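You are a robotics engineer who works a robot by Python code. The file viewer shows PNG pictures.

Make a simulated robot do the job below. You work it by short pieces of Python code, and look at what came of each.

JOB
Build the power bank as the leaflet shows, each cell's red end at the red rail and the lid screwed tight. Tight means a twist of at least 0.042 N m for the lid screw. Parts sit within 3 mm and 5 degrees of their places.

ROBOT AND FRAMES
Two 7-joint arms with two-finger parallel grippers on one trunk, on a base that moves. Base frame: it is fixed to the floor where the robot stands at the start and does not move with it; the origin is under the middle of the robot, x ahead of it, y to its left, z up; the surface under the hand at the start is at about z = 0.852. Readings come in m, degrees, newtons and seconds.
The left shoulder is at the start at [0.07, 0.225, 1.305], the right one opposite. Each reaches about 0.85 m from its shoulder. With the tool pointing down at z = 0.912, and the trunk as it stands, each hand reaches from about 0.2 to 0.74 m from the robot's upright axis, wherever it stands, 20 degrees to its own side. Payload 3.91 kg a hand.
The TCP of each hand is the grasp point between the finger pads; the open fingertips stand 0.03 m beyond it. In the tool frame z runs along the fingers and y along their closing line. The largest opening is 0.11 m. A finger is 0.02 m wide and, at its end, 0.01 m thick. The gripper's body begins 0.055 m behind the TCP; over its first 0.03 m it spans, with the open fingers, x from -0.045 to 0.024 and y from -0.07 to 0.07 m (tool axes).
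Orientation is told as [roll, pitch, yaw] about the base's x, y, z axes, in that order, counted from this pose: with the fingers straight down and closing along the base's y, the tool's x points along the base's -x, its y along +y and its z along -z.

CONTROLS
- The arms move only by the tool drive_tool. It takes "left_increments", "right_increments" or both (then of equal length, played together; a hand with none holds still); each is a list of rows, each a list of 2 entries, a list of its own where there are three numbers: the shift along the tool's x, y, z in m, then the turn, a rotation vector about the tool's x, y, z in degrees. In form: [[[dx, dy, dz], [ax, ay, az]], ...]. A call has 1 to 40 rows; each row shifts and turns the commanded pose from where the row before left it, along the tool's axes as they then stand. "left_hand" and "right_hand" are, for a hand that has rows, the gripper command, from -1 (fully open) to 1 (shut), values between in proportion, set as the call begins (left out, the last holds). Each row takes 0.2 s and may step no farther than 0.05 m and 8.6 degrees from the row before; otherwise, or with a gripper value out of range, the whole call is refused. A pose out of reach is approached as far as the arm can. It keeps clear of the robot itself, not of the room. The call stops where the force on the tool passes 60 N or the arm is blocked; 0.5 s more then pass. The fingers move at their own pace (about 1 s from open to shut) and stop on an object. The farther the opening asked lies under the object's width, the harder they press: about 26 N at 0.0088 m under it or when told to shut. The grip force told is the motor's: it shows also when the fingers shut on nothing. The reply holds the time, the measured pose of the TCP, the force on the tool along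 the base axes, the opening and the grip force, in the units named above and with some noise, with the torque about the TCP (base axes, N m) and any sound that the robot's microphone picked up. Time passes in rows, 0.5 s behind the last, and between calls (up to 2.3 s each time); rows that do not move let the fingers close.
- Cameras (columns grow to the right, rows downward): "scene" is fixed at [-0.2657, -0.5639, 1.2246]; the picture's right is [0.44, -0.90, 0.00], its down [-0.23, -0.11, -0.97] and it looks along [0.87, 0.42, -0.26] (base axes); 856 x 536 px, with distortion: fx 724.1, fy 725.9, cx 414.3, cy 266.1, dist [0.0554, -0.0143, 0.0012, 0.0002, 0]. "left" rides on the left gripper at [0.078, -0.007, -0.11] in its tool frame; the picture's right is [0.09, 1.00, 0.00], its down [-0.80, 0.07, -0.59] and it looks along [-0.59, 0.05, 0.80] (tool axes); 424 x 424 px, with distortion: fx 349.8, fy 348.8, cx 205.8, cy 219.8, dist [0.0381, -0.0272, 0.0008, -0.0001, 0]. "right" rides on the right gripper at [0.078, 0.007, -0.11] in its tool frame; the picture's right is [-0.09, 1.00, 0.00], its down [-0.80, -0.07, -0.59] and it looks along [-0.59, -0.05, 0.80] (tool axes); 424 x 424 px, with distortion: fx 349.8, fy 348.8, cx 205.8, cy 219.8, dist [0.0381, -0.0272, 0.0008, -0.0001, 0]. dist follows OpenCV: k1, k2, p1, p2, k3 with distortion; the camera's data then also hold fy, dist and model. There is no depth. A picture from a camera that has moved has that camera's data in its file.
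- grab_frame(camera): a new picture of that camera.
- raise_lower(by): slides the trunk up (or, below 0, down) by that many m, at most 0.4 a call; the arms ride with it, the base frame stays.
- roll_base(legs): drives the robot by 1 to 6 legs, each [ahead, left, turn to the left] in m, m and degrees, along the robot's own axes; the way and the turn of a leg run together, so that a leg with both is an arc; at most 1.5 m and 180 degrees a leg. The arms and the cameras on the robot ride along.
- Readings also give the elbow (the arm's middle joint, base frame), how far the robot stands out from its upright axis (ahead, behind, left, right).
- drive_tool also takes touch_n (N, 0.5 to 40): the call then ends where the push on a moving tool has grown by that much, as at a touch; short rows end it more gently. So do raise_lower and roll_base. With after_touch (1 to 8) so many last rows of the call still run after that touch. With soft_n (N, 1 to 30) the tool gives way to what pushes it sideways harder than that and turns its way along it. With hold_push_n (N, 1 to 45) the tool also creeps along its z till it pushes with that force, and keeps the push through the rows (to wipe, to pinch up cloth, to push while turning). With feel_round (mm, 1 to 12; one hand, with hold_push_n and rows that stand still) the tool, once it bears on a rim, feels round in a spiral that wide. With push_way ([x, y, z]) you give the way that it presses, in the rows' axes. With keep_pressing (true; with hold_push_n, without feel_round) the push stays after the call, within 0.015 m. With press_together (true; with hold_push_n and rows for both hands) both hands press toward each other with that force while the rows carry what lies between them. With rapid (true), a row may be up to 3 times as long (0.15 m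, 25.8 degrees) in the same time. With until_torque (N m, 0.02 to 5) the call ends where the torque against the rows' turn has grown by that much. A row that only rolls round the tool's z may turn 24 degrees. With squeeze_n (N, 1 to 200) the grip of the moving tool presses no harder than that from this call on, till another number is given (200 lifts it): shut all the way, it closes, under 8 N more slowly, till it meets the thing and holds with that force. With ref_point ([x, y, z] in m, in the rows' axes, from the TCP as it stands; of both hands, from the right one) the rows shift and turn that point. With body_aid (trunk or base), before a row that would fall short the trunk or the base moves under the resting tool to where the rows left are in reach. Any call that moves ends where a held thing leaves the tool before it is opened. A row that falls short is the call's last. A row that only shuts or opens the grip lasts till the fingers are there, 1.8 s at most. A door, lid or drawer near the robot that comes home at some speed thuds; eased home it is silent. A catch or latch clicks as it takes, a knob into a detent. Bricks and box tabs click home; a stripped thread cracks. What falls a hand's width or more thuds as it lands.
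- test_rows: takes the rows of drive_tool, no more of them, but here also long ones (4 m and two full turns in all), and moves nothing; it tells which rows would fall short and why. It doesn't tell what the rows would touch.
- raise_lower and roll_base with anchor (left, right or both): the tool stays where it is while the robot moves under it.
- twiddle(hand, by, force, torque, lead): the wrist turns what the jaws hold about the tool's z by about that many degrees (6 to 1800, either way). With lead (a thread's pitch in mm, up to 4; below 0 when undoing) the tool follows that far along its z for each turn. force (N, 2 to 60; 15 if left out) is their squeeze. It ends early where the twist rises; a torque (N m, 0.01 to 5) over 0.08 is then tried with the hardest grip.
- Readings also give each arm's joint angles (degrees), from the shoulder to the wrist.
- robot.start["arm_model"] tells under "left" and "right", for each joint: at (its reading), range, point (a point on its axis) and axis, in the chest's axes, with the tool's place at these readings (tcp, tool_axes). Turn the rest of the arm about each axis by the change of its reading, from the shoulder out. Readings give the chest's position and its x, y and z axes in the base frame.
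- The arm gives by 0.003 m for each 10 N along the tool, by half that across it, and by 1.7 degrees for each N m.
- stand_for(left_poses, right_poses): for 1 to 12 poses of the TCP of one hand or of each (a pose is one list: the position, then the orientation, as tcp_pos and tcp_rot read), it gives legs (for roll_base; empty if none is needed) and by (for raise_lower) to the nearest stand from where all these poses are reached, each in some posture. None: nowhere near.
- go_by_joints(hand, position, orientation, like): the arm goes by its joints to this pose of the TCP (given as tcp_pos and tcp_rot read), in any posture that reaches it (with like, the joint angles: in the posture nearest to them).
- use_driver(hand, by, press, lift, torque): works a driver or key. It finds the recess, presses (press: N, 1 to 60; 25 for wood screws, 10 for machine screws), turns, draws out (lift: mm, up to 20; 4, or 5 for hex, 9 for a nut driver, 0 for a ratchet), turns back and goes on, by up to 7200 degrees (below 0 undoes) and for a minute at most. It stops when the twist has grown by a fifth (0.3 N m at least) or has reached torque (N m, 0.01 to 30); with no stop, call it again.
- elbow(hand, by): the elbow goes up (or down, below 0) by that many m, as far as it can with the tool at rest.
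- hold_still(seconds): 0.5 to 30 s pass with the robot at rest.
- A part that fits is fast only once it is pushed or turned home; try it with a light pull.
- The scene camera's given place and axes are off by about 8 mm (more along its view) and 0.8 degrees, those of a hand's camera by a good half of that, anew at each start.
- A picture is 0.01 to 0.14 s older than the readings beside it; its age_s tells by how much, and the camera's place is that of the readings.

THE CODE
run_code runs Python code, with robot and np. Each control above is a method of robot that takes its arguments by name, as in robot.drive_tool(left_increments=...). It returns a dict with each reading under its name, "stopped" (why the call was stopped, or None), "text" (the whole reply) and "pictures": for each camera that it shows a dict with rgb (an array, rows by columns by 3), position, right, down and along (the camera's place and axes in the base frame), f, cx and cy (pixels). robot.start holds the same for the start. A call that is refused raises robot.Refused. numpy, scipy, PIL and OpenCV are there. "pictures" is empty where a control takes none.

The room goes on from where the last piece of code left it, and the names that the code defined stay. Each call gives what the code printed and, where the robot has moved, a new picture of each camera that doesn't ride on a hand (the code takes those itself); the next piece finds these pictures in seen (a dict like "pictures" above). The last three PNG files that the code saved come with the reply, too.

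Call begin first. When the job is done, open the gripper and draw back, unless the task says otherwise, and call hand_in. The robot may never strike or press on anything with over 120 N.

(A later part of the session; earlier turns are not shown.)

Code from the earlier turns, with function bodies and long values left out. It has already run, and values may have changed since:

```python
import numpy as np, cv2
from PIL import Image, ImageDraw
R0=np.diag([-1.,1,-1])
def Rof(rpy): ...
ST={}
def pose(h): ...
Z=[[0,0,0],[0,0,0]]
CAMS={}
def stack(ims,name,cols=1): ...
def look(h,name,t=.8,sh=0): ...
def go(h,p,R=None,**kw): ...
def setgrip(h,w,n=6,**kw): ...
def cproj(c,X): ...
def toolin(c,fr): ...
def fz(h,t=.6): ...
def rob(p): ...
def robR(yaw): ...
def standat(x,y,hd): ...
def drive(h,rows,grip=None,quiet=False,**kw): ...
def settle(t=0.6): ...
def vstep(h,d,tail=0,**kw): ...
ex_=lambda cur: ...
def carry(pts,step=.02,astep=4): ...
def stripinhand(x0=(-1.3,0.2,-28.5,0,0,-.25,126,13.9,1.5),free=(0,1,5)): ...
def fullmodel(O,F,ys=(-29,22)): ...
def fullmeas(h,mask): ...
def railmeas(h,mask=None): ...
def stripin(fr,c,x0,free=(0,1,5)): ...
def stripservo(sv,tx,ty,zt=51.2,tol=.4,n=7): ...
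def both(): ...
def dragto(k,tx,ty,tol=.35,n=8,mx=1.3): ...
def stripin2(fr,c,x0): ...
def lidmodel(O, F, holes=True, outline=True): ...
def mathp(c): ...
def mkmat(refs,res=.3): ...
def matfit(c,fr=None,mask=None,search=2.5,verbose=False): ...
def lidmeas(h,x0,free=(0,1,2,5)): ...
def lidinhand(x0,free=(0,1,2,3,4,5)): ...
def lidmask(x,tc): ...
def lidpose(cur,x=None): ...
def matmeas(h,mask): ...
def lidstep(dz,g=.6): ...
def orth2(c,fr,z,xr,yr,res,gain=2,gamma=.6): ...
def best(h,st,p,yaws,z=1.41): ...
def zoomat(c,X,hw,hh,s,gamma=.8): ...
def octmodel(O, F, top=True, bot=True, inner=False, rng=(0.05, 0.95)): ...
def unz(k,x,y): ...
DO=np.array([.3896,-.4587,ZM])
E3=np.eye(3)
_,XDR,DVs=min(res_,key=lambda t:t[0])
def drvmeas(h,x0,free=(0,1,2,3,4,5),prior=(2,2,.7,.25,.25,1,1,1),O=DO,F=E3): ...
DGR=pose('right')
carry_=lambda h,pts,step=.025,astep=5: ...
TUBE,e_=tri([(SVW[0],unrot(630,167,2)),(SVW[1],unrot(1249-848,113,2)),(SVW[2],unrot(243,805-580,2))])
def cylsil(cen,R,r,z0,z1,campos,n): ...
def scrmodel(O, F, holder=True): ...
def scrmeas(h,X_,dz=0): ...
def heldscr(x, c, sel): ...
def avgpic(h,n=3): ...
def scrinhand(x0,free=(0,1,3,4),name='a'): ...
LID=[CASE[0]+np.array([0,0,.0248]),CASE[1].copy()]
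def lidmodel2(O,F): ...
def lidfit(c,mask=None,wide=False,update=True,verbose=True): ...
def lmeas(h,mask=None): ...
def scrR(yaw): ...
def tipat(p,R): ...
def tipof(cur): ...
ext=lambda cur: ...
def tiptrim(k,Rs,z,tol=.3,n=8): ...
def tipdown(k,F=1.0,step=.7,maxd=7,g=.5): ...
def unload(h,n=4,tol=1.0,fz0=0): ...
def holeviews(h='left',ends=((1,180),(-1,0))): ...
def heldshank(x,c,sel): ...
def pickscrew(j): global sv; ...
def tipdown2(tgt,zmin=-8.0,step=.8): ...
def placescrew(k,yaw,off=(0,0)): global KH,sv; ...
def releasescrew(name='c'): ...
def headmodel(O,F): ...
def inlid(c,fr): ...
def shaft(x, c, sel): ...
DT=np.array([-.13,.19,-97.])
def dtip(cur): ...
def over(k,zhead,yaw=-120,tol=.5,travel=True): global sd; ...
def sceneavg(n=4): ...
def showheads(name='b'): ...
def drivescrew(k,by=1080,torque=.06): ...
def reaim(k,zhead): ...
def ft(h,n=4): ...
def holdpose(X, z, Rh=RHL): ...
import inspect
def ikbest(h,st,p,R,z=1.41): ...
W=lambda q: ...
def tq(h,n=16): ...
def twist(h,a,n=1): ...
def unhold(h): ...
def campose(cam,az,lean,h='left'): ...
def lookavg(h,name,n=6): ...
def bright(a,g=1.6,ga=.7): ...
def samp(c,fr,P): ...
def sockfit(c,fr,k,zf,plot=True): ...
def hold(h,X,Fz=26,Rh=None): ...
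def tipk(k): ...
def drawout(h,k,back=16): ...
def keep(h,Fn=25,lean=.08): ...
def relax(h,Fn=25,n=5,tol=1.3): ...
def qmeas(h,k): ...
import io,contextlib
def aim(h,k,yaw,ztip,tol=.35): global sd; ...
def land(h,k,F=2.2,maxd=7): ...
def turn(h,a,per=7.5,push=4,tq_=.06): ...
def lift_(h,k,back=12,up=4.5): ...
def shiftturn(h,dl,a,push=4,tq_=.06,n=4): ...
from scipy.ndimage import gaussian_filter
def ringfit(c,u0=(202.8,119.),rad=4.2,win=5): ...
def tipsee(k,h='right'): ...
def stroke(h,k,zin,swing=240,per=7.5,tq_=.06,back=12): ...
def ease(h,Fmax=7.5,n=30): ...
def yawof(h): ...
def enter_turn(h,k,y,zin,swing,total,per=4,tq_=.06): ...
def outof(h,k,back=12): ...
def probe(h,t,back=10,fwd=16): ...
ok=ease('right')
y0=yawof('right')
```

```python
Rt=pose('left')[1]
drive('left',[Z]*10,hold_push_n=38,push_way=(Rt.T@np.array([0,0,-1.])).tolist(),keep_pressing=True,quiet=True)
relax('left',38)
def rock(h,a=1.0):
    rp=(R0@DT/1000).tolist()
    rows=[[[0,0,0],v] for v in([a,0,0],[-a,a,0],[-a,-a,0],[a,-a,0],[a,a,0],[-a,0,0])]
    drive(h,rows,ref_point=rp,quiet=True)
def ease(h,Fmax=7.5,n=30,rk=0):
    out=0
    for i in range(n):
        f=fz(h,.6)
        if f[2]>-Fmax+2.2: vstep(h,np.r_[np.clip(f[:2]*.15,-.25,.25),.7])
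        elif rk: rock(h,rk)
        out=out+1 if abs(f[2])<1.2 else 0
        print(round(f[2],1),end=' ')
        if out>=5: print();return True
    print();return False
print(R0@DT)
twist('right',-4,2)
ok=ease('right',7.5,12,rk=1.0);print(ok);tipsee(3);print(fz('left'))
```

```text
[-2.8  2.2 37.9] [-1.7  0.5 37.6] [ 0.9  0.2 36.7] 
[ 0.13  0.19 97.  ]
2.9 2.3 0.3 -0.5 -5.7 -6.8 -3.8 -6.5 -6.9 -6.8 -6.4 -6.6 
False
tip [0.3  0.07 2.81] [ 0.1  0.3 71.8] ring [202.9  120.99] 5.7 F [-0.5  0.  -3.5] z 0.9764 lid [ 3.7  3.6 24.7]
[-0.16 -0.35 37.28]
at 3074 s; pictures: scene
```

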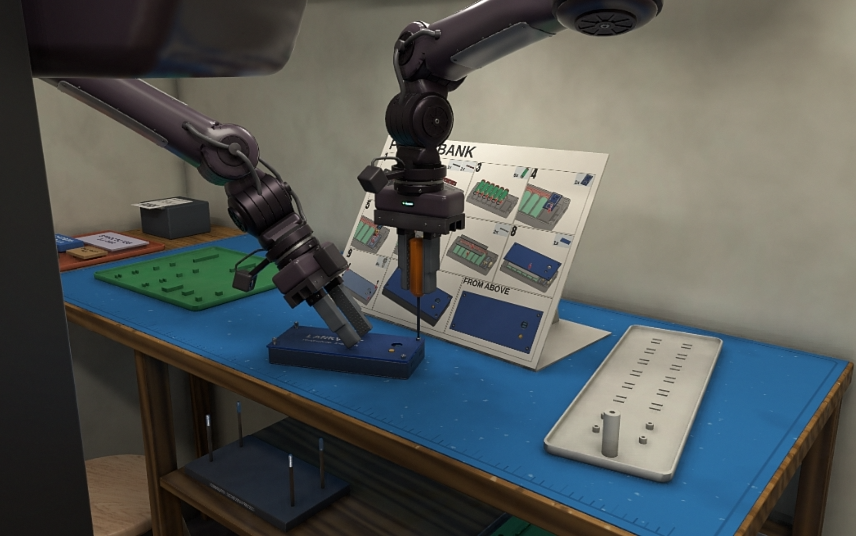

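```python
vstep('right',[0,0,1.2])
for i in range(7):
    twist('right',-4,2);F,T,e=tq('right',4);print(round(yawof('right'),1),F,T)
    if F[2]>-1.5: break
tipsee(3)
```

```text
75.8 [ 0.1   0.03 -9.5 ] [-0.002 -0.025  0.008]
79.6 [ 0.03 -0.26 -2.84] [-0.012 -0.002  0.025]
83.8 [-0.06  0.01 -0.43] [ 0.002  0.023 -0.008]
tip [ 0.04 -1.11  6.11] [ 0.   0.1 83.8] ring [202.88 120.99] 5.8 F [-0.   0.2 -0.6] z 0.9799 lid [ 3.6  1.9 25. ]
at 3083 s; pictures: scene
```

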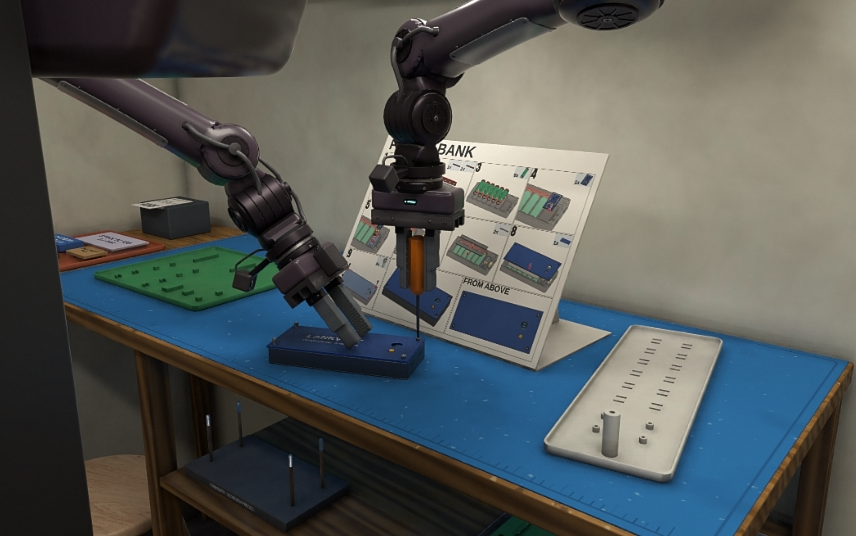

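```python
YOUT=83.8
vstep('right',[0,0,6]);print(fz('right'))
twist('right',-270,22)
res=[]
for t in(.02,.02,.02,.03,.03,.03,.03,.045,.045,.045):
    y0=yawof('right')
    with contextlib.redirect_stdout(io.StringIO()):
        r=drive('right',[[[0,0,0],[0,0,.7]]]*35,until_torque=t,quiet=True)
    print(t,r['stopped'] and r['stopped'][:20],round((y0-yawof('right')+180)%360-180,1))
print(ST['right_joint angles'],yawof('right'));tipsee(3)
```

```text
[-0.21 -0.13 -0.68]
0.02 None 24.3
0.02 None 24.7
0.02 None 24.5
0.03 None 24.6
0.03 None 24.2
0.03 None 24.8
0.03 None 24.1
0.045 None 24.8
0.045 None 24.3
0.045 None 24.6
[73.8, 21.7, -94.3, 74.6, -75.8, -11.7, 123.2] 108.77336610722577
tip [ 0.1   0.06 13.  ] [  0.1  -0.1 108.9] ring [202.74 114.99] 2.7 F [-0.1  0.3 -0.1] z 0.9859 lid [ 3.7  3.4 24.3]
at 3164 s; pictures: scene
```

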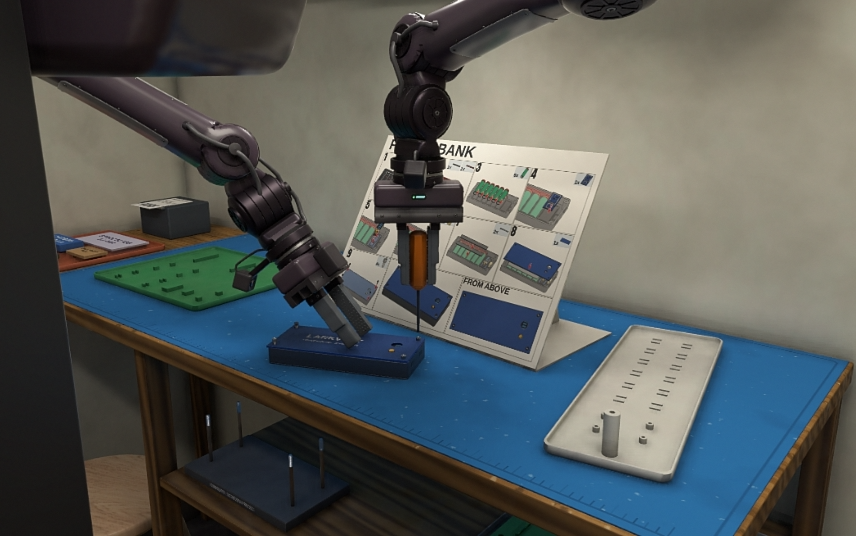

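```python
twist('right',-224,19)
aim('right',3,-27,7.0,tol=.4);cur=land('right',3)
y0=yawof('right')
for i in range(2):
    r=drive('right',[[[0,0,0],[0,0,3]]]*38,hold_push_n=6,until_torque=.06,quiet=True);tipsee(3)
    if r['stopped']: break
print(y0,yawof('right'),tq('right',8),ST['left_mean force'])
```

```text
aim [ 0.35 -0.18  7.35] [  0.1  -0.1 -26.8] False
tip [-0.05  0.33  3.06] [  0.2  -0.2 -26.8] ring [203.09 121.56] 5.3 F [ 0.  -1.2  4.9] z 0.9765 lid [ 2.8  3.1 24.6]
right p=[ 0.5368 -0.1759  0.9765] rot=[0.2, -0.1, -127.8] F=[0.3, 0.4, -0.5] T=[-0.02, -0.01, -0.01] open=0.0231 gf=26.0 j=[91.5, 14.9, -125.2, 79.0, -56.2, 7.6, -66.7] STOP:stopped in row 8 (right hand): the torque grew by the amount asked; the commanded pose is now the measured one
tip [0.24 0.36 3.23] [  0.2  -0.1 -47.1] ring [203.04 121.16] 5.7 F [ 0.5 -0.4 -0.1] z 0.9765 lid [ 3.5  2.8 24.4]
-26.867363540095774 -47.108722380391036 (array([ 0.26, -0.48, -0.47]), array([-0.041, -0.029,  0.012]), np.float64(0.007)) [0.24, -0.13, 37.17]
at 3191 s; pictures: scene
```

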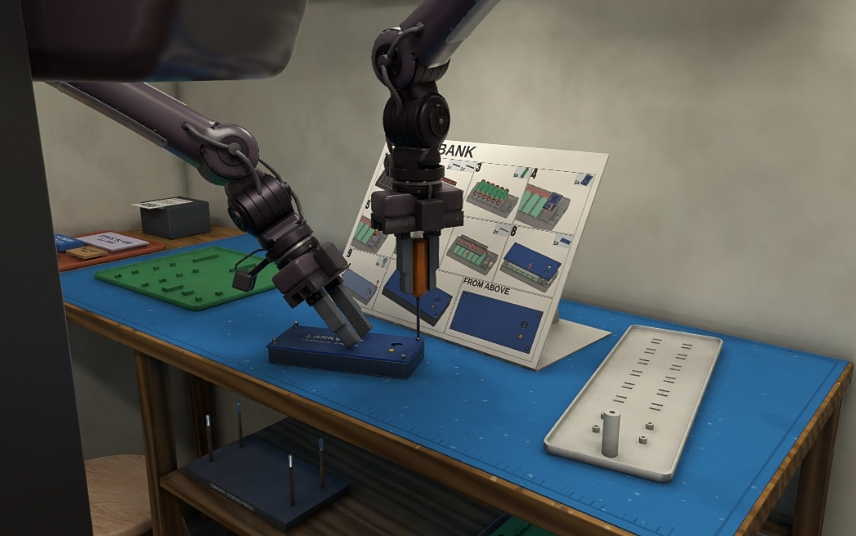

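```python
def probe(h,t,back=14,fwd=24,per=1.5,push=6):
    twist(h,-back,3);settle(1.);y0=yawof(h)
    with contextlib.redirect_stdout(io.StringIO()) as o:
        r=drive(h,[[[0,0,0],[0,0,per]]]*int(fwd/per),hold_push_n=push,until_torque=t,quiet=True)
    if '>>' in o.getvalue(): print(o.getvalue())
    d=(y0-yawof(h)+180)%360-180
    print('probe',t,per,(r['stopped'] or 'no trip')[:60],'| after',round(d,1),'yaw',round(yawof(h),1));return bool(r['stopped'])
probe('right',.06);probe('right',.06)
```

```text
probe 0.06 1.5 stopped in row 13 (right hand): the torque grew by the amoun | after 17.6 yaw -50.9
probe 0.06 1.5 stopped in row 12 (right hand): the torque grew by the amoun | after 15.6 yaw -52.0
at 3203 s; pictures: scene
```

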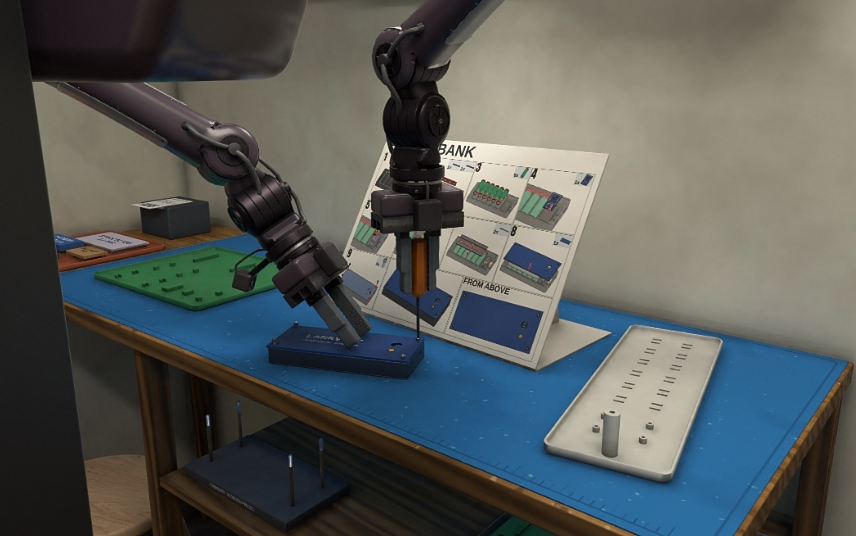

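```python
probe('right',.075,back=14,fwd=50,per=2.5);tipsee(3)
```

```text
probe 0.075 2.5 stopped in row 9 (right hand): the torque grew by the amount | after 19.7 yaw -57.6
tip [0.26 0.32 3.04] [ -0.1  -0.6 -57.7] ring [203.02 121.4 ] 5.8 F [-0.5  1.1 -0.1] z 0.9757 lid [ 3.3  3.2 23.9]
at 3209 s; pictures: scene
```

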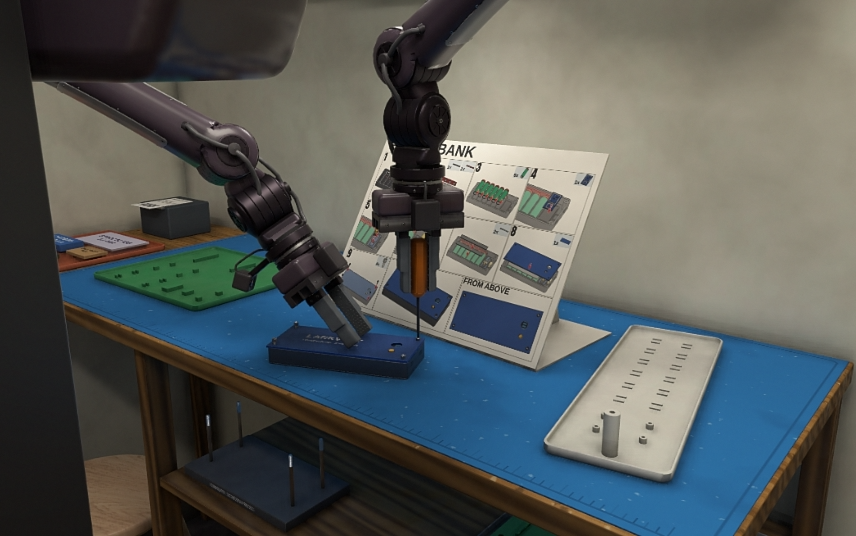

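```python
probe('right',.05,back=17,fwd=22)
twist('right',-15,4)
ok=ease('right',7.5,14);print(ok);tipsee(3)
```

```text
probe 0.05 1.5 stopped in row 13 (right hand): the torque grew by the amoun | after 16.4 yaw -57.3
-1.1 -0.5 -0.5 -0.4 -0.3 
True
tip [0.26 0.28 6.69] [ -0.1  -0.5 -42.6] ring [203.06 119.04] 4.4 F [-0.   0.3 -0.2] z 0.981 lid [ 3.1  3.5 24.9]
at 3222 s; pictures: scene
```

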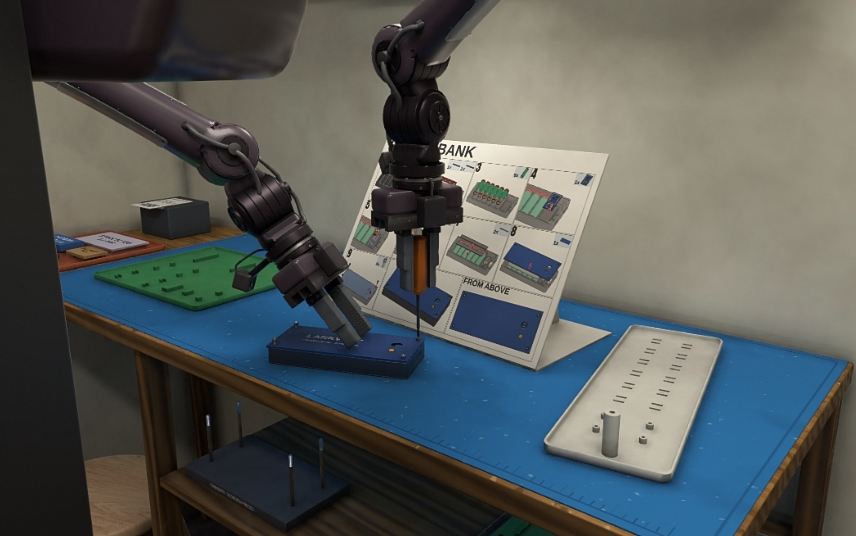

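```python
vstep('right',[0,0,15]);vstep('right',[0,0,30])
def letgo(h):
    for Fn in(26,16,8,3):
        f=fz(h,.5);Rt=pose(h)[1];d=np.r_[np.clip(f[:2]*.25,-1,1),0]/1000
        drive(h,[[(Rt.T@d).tolist(),[0,0,0]]]+[Z]*5,hold_push_n=Fn,push_way=(Rt.T@np.array([0,0,-1.])).tolist(),keep_pressing=True,quiet=True)
        print(fz(h,.5).round(1),end=' ')
    vstep(h,[0,0,2]);vstep(h,[0,0,3]);print(fz(h,.5).round(1))
    drive(h,[[(pose(h)[1].T@np.array([0,0,.015])).tolist(),[0,0,0]]]*4,quiet=True)
go('right',W([150,-50,230]),LID[1]@Rof([0,0,-120]),quiet=True,step=.02,astep=7)
letgo('left')
go('right',rob([.38,-.2,1.12]),robR(90),quiet=True,step=.025,astep=7)
go('left',rob([.42,.15,1.15]),robR(-60),quiet=True,step=.025,astep=5)
print(ST['right_joint angles'],ST['left_joint angles'])
standat(.02,-.22,-30)
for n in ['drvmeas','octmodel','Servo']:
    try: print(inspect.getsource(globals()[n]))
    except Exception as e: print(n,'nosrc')
print(DGR,DO,TUBE,XDR)
```

```text
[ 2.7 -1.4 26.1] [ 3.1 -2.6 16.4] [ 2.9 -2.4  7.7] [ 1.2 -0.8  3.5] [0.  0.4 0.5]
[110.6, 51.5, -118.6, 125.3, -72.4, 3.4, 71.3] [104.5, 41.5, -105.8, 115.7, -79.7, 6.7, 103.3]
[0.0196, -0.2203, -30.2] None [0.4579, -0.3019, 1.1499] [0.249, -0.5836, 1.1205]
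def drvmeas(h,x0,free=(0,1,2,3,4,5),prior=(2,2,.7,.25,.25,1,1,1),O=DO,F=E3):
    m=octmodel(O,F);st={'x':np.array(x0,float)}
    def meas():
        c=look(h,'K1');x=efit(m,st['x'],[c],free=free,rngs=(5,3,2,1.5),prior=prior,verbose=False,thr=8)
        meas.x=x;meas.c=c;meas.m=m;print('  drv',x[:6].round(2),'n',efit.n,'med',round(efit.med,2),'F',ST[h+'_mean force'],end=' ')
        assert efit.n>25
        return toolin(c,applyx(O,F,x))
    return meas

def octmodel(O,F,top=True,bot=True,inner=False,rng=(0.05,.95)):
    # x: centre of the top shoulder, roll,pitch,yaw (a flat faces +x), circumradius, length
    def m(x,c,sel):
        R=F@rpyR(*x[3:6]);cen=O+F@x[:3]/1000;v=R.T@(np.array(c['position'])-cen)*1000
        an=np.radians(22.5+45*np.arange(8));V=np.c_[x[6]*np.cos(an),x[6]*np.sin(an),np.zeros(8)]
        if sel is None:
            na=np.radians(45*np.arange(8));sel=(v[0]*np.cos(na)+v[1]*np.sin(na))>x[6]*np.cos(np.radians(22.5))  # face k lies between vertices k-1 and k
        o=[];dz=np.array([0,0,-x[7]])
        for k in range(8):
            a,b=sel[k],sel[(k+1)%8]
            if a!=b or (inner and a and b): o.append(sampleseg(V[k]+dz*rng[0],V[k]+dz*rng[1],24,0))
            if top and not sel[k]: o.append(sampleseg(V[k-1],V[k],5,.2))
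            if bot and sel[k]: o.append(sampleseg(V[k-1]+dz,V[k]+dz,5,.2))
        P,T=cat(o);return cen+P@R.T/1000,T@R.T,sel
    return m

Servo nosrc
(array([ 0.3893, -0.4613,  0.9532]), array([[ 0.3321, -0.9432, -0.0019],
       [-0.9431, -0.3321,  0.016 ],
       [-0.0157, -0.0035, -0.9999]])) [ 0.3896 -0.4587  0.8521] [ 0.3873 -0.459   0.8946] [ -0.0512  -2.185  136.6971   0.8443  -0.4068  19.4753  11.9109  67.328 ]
at 3246 s; pictures: scene
```

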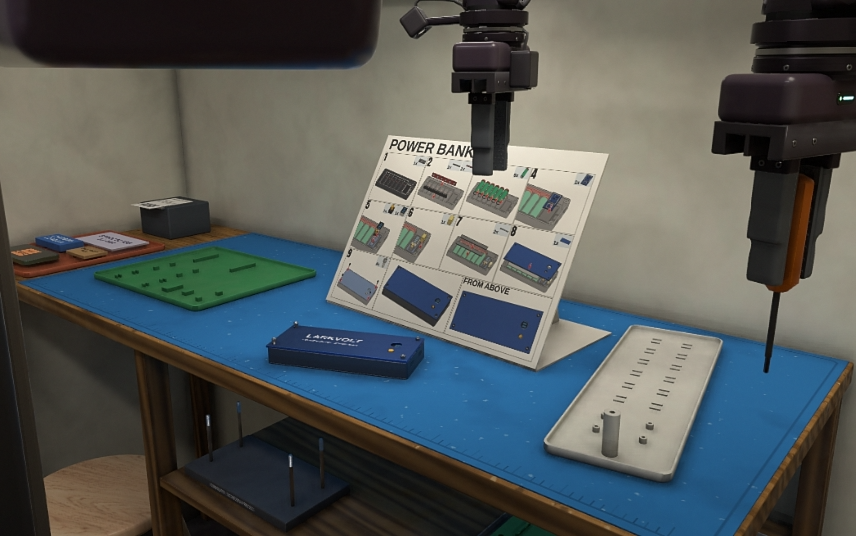

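```python
go('left',rob([.36,.27,1.15]),robR(-60),quiet=True,step=.025)
Rg=Rof([0,0,109.4])
go('right',np.array([.3896,-.4598,1.06]),Rg,quiet=True,step=.02,astep=5)
go('right',np.array([.3896,-.4598,1.014]),Rg,quiet=True,step=.012)
c=lookavg('right','T1')
d=CAMS['DG2'];print(d['position'],c['position'],ST['right_tcp_pos'],ST['right_tcp_rot'],ST['right_joint angles'])
stack([Image.fromarray(x['rgb']).crop((153,60,253,160)).resize((800,800),Image.BICUBIC) for x in(d,c)],'b',2)
```

```text
[ 0.4061 -0.5408  1.1333] [ 0.41   -0.5386  1.1315] [0.3911, -0.4616, 1.0172] [0.2, -0.1, 109.5] [94.9, 10.0, -120.7, 91.5, -60.0, 4.1, 31.7]
at 3253 s; pictures: scene, b.png
```

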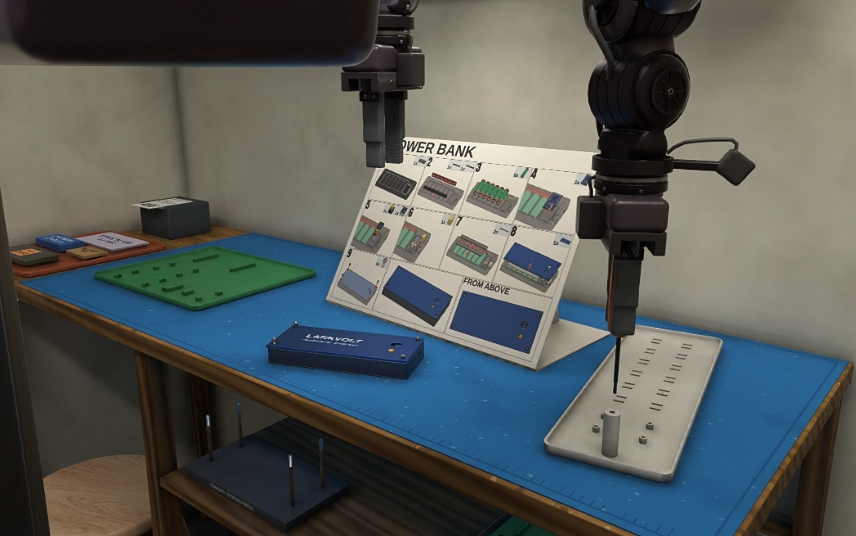

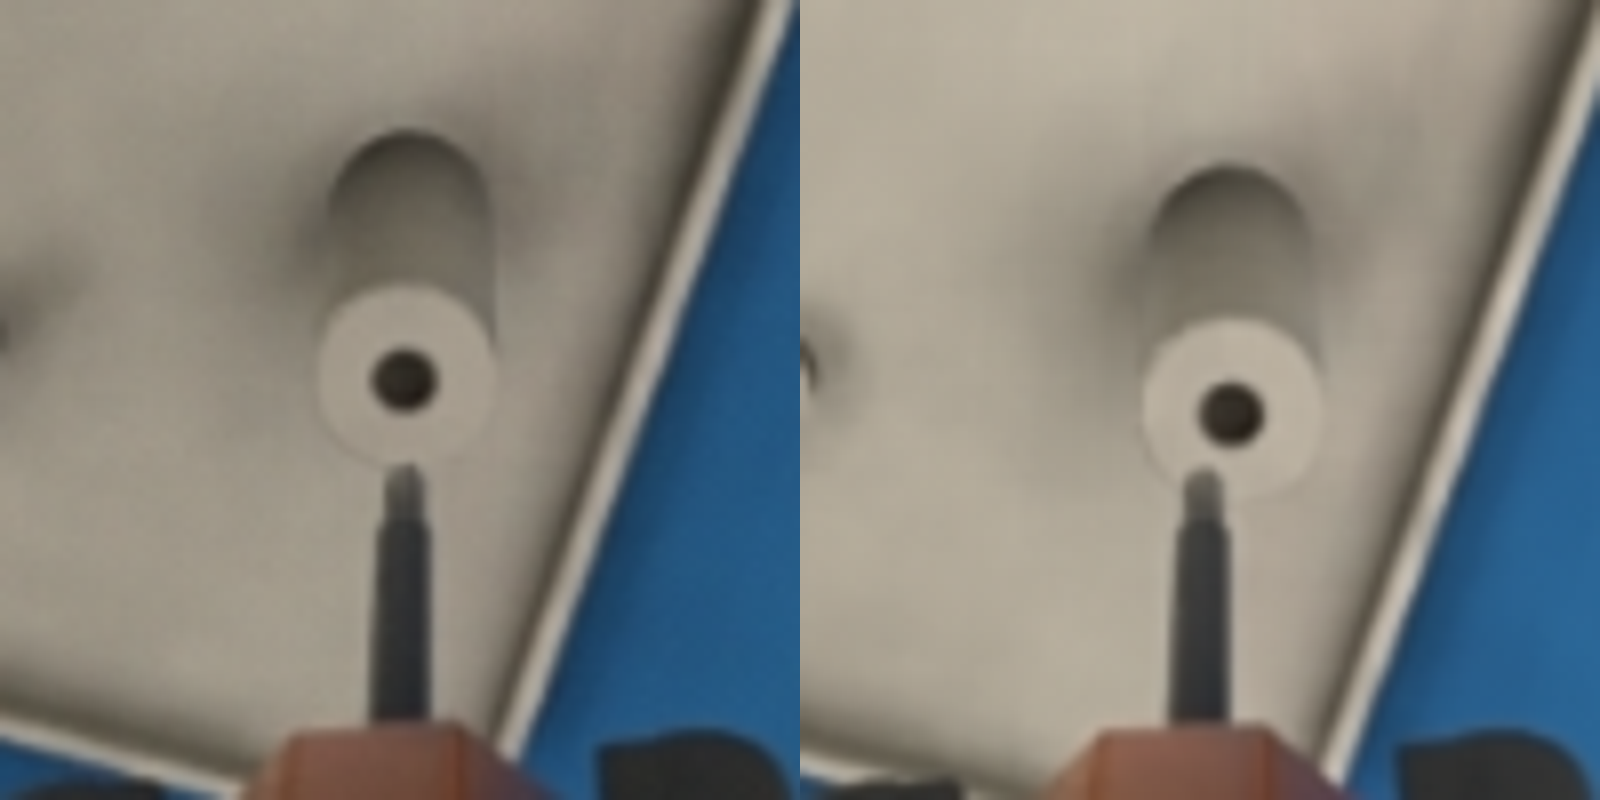

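```python
from scipy.ndimage import label,center_of_mass
from scipy.optimize import least_squares
def holeuv(c,guess,r=9):
    g=c['rgb'].astype(float).mean(2);u0,v0=np.round(guess).astype(int);w=g[v0-r:v0+r+1,u0-r:u0+r+1]
    gs=gaussian_filter(w,1.5);iy,ix=np.unravel_index(gs.argmin(),gs.shape);u0+=ix-r;v0+=iy-r
    w=g[v0-6:v0+7,u0-6:u0+7];wt=np.clip(np.percentile(w,80)*.85-w,0,None);yy,xx=np.mgrid[-6:7,-6:7];wt*=np.hypot(xx,yy)<5.6
    return np.array([u0+(wt*xx).sum()/wt.sum(),v0+(wt*yy).sum()/wt.sum()])
def backp(c,uv,z,x0):
    r=least_squares(lambda q:cproj(c,np.array([q[0],q[1],z]))[0]-uv,x0[:2],x_scale=1e-3);return np.r_[r.x,z]
def tipbase(c):
    t,R=toolin(c,[np.zeros(3),E3]);return (t+R@R0@DT)/1000
TB=np.array([.3896,-.4594,.8958])
def tubeoff(h,uv=None):
    global TB
    c=look(h,'K1',.6);uv=holeuv(c,cproj(c,TB)[0],7);TB=backp(c,uv,TB[2],TB);tp=tipbase(c)
    print('hole',uv.round(1),TB.round(4),'tip-hole',((tp-TB)*1000).round(2),np.round(ST[h+'_mean force'],1));return (tp-TB)*1000
uv=holeuv(d,[203.6,107.5]);print('DG2',uv,backp(d,uv,.8958,TB),tipbase(d))
TB=backp(c,holeuv(c,[207,112]),.8958,TB)
for zt in(20,12,7,7):
    o=tubeoff('right');vstep('right',[-o[0],-o[1],zt-o[2]])
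o=tubeoff('right')
Image.fromarray(CAMS['K1']['rgb']).crop((173,90,233,150)).resize((800,800),Image.BICUBIC).save('r0.png')
```

```text
DG2 [203.1722 107.1576] [ 0.3886 -0.4579  0.8958] [ 0.3887 -0.4597  0.9236]
hole [206.5 111.4] [ 0.3887 -0.4579  0.8958] tip-hole [ 2.88 -2.65 24.83] [ 0.   0.2 -0.1]
hole [202.9 109.2] [ 0.3882 -0.4583  0.8958] tip-hole [-0.21 -0.14 20.02] [ 0.1 -0.1 -0.3]
hole [202.6 113.6] [ 0.3887 -0.4576  0.8958] tip-hole [-0.33 -0.38 12.28] [ 0.2 -0.  -1. ]
hole [202.2 115.9] [ 0.3889 -0.4578  0.8958] tip-hole [-0.72  0.3   6.11] [-0.1 -0.2 -0. ]
hole [203.6 116.1] [ 0.3882 -0.457   0.8958] tip-hole [0.29 0.01 7.11] [ 0.  -0.2 -0.8]
at 3258 s; pictures: scene, r0.png
```

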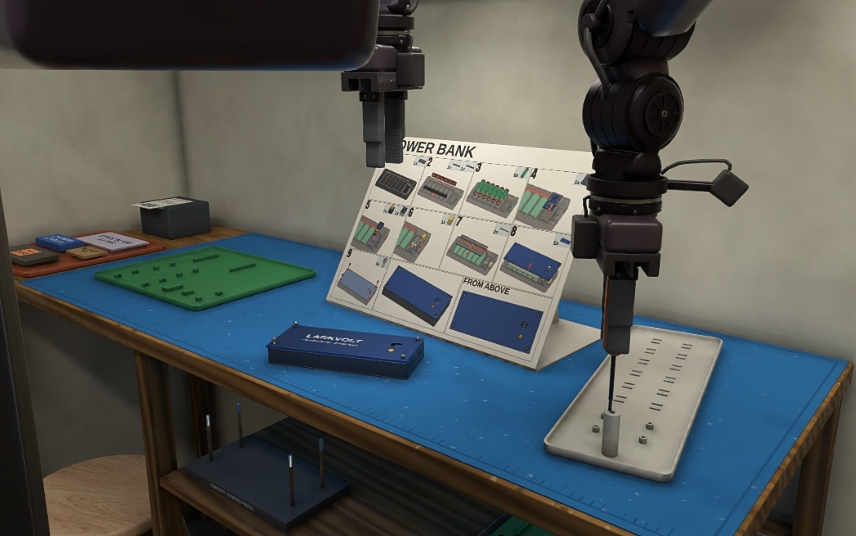

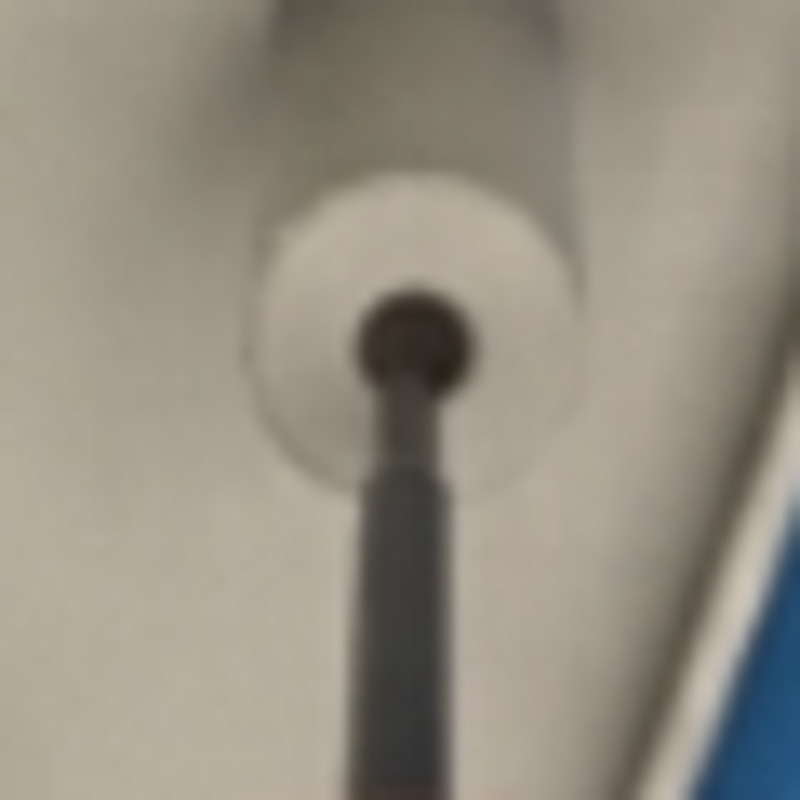

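```python
ims=[]
def tstep(h,dz):
    vstep(h,[0,0,-dz]);c=look(h,'K1',.5);tp=(tipbase(c)-TB)*1000;f=np.array(ST[h+'_mean force']);print(tp.round(1),f.round(1));return tp,f
for i in range(9):
    tp,f=tstep('right',2.5)
    if i in(2,5,8): ims.append(Image.fromarray(CAMS['K1']['rgb']).crop((173,95,233,155)).resize((600,600),Image.BICUBIC))
    if f[2]>1.2 or np.hypot(*f[:2])>1.2: break
ims.append(Image.fromarray(CAMS['K1']['rgb']).crop((173,95,233,155)).resize((600,600),Image.BICUBIC))
stack(ims[-3:],'b',3)
```

```text
[ 1.4 -0.6  5.8] [-0.2 -0.5  2.4]
at 3259 s; pictures: scene, b.png
```

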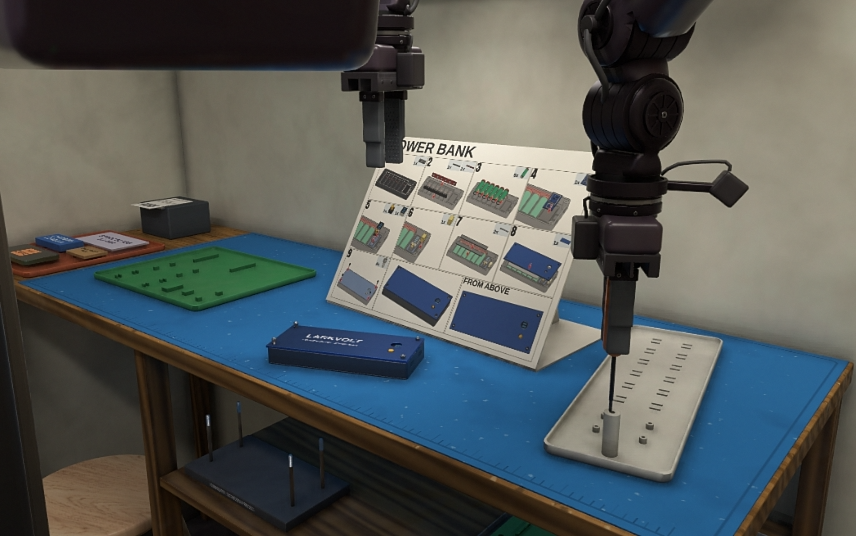

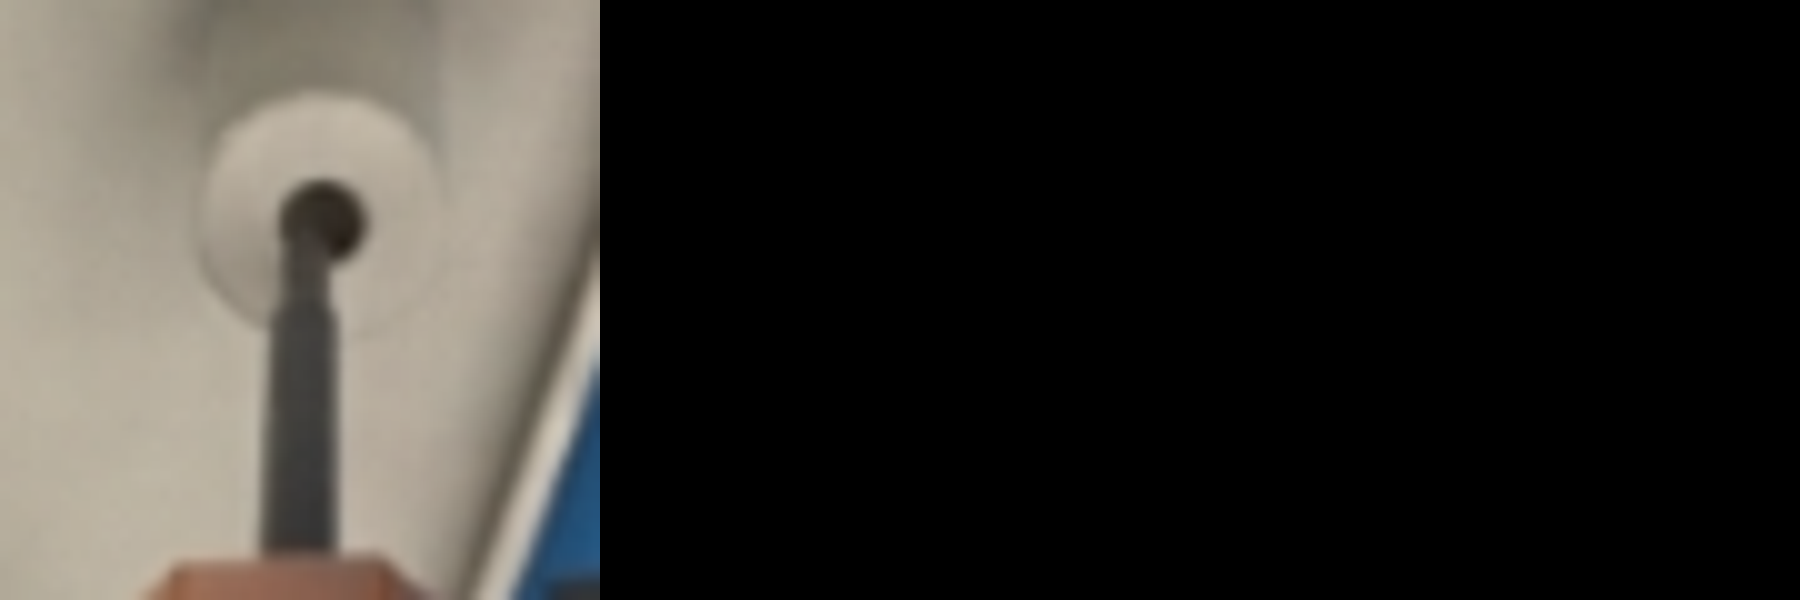

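```python
vstep('right',[0,0,5])
c=look('right','K1');TB=backp(c,holeuv(c,[205,114]),.9015,TB)
for i in range(5):
    o=tubeoff('right')
    if np.hypot(*o[:2])<.4 and i>0: break
    vstep('right',[-o[0],-o[1],5-o[2]])
ims=[Image.fromarray(CAMS['K1']['rgb']).crop((173,95,233,155)).resize((600,600),Image.BICUBIC)]
for i in range(9):
    tp,f=tstep('right',2.2)
    if i in(2,): ims.append(Image.fromarray(CAMS['K1']['rgb']).crop((173,95,233,155)).resize((600,600),Image.BICUBIC))
    if f[2]>1.2 or np.hypot(*f[:2])>1.2: break
ims.append(Image.fromarray(CAMS['K1']['rgb']).crop((173,95,233,155)).resize((600,600),Image.BICUBIC))
stack(ims[-3:],'b',3)
```

```text
hole [204.7 114.1] [ 0.3891 -0.4594  0.9015] tip-hole [0.44 2.27 4.79] [-0.4  0.2 -0.8]
hole [203.3 117.6] [ 0.3901 -0.4599  0.9015] tip-hole [ 0.15 -0.28  5.16] [-0.   0.  -0.5]
[-0.6 -0.3  1.3] [ 0.2  0.2 -0.5]
[-1.2  0.4 -0.9] [-0.4 -0.2 -0.5]
[-1.   0.4 -3.3] [-0.  -0.5 -0.3]
[-0.8  1.3 -5.1] [ 0.2 -0.1 -0.4]
[-0.8  0.  -6.6] [-0.1  0.5 -0.3]
[ -0.1   0.4 -10. ] [-0.5  0.4 -0.5]
[ -0.8   0.  -12.3] [ 0.2  0.4 -0.5]
[  0.   -0.7 -11.8] [-0.5  0.1  4. ]
at 3271 s; pictures: scene, b.png
```

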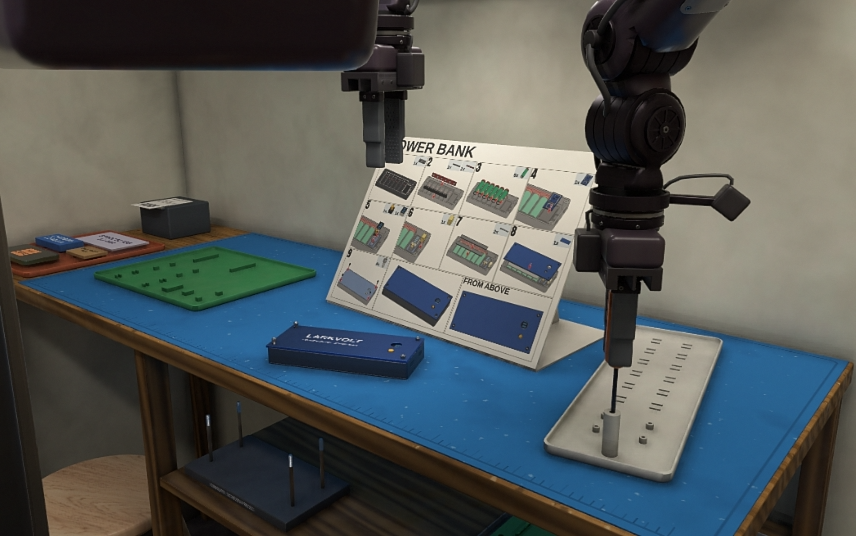

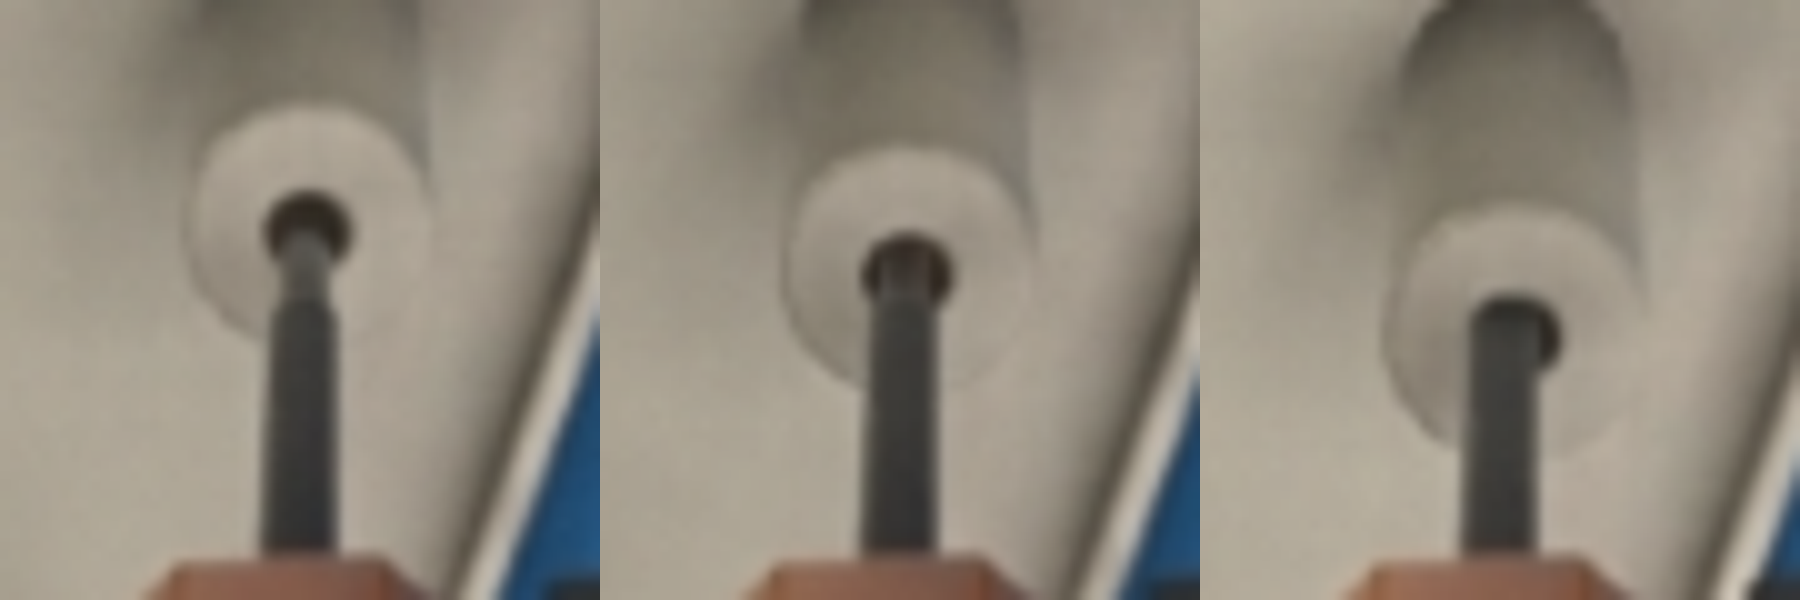

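```python
def tool_step(h,d): return drive(h,[[(np.array(d,float)/1000).tolist(),[0,0,0]]],quiet=True)
tool_step('right',[0,0,-2]);tool_step('right',[-.3,.8,0]);look('right','K1',.5)
cr=lambda:Image.fromarray(CAMS['K1']['rgb']).crop((173,100,233,160)).resize((600,600),Image.BICUBIC)
ims=[cr()]
for i in range(4):
    tp,f=tstep('right',1.6 if i<2 else 3)
    if f[2]>1.5 or np.hypot(*f[:2])>1.2: break
ims.append(cr());stack(ims,'b',2)
```

```text
[ -1.4  -0.2 -13.5] [0.3 0.8 0. ]
[ -0.3  -0.9 -15.3] [ 0.5  1.  -0.4]
[ -0.9  -0.4 -18.8] [-0.2 -0.1 -0.8]
[ -1.8  -0.2 -20.6] [ 0.3  0.  -0.6]
at 3276 s; pictures: scene, b.png
```

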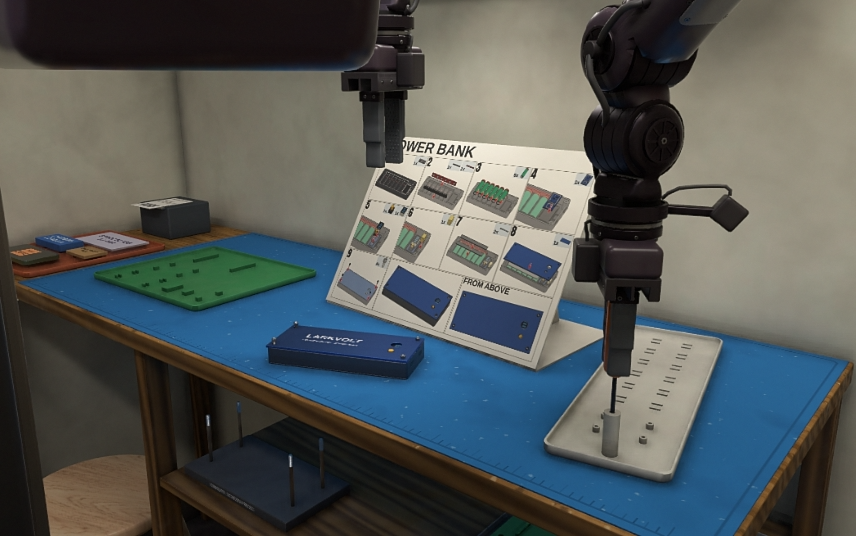

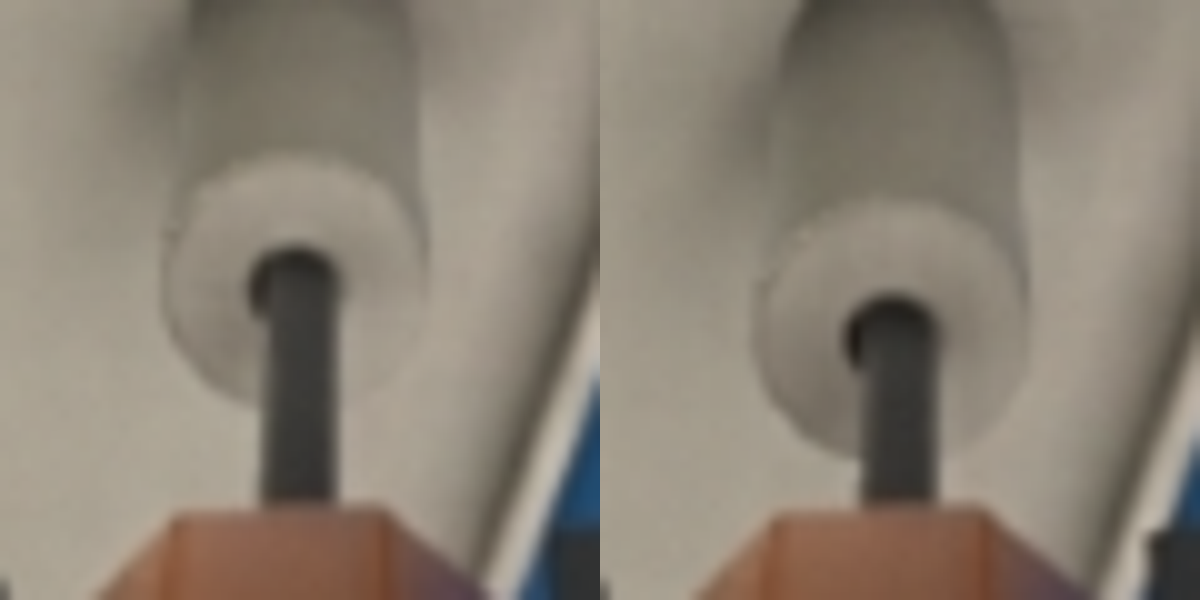

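```python
tool_step('right',[0,-.3,0])
for i in range(14):
    z=ST['right_tcp_pos'][2]
    tp,f=tstep('right',4 if z>.9605 else 1.2)
    if f[2]>1.0: break
    if np.hypot(*f[:2])>.7: vstep('right',np.r_[np.clip(f[:2]*.3,-.4,.4),0])
print(ST['right_tcp_pos'],ST['right_tcp_rot'])
Image.fromarray(CAMS['K1']['rgb']).resize((848,848),Image.BICUBIC).save('r0.png')
```

```text
[ -1.8  -0.4 -26. ] [ 0.1  0.1 -0.5]
[ -0.4  -0.3 -28.6] [-0.1  0.  -0.5]
[ -1.2   0.6 -33.1] [ 0.1  0.2 -0.4]
[  0.2  -0.3 -36.9] [-0.   0.  -0.4]
[ -1.6  -0.7 -40.8] [ 0.  -0.  -0.6]
[ -1.1  -0.5 -42.7] [-0.   0.1 -0.1]
[ -1.8   0.2 -44.1] [ 0.3 -0.1 -0.2]
[ -0.5   0.1 -44.8] [ 0.9  0.1 -0.4]
[ -1.    0.5 -45.5] [-1.  -0.4  2.1]
[0.3898, -0.4597, 0.953] [0.3, -0.1, 109.5]
at 3287 s; pictures: scene, r0.png
```

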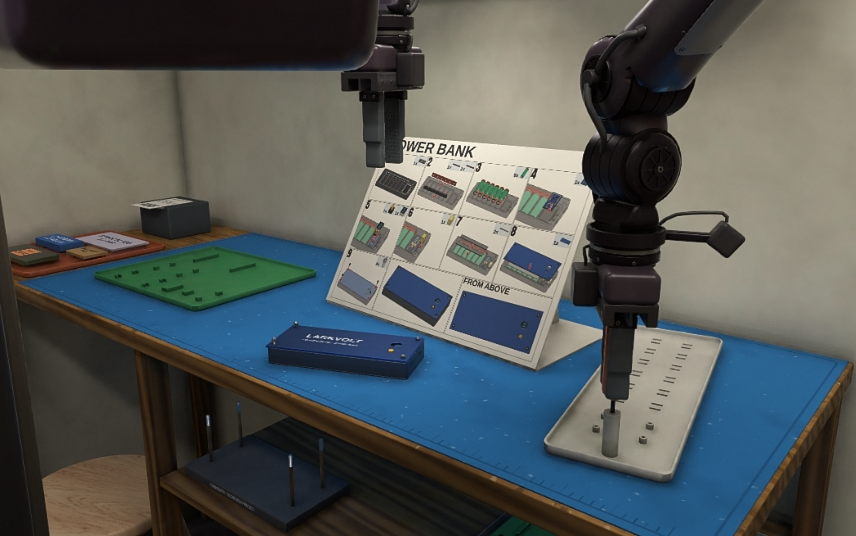

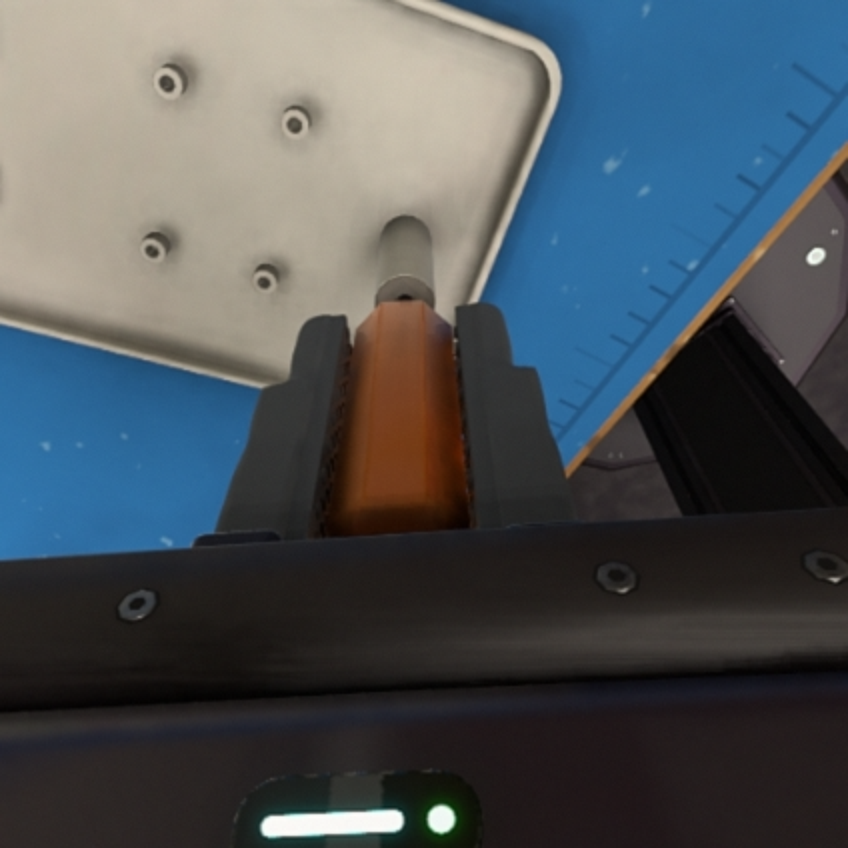

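```python
vstep('right',[-.2,-.1,.5]);print(fz('right'))
setgrip('right',.029,6,quiet=True);print(ST['right_opening'],fz('right'))
setgrip('right',.046,6,quiet=True);print(ST['right_opening'],fz('right'))
c=look('right','K1')
Image.fromarray(c['rgb']).resize((848,848),Image.BICUBIC).save('r0.png')
drive('right',[[[0,0,-.012],[0,0,0]]]*8,quiet=True);print(ST['right_tcp_pos'],fz('right'))
```

```text
[-1.04  0.28  2.37]
0.029 [0.04 0.23 0.09]
0.0458 [ 0.17 -0.33 -0.06]
[0.3882, -0.4617, 1.0484] [-0.14  0.32 -0.07]
at 3296 s; pictures: scene, r0.png
```

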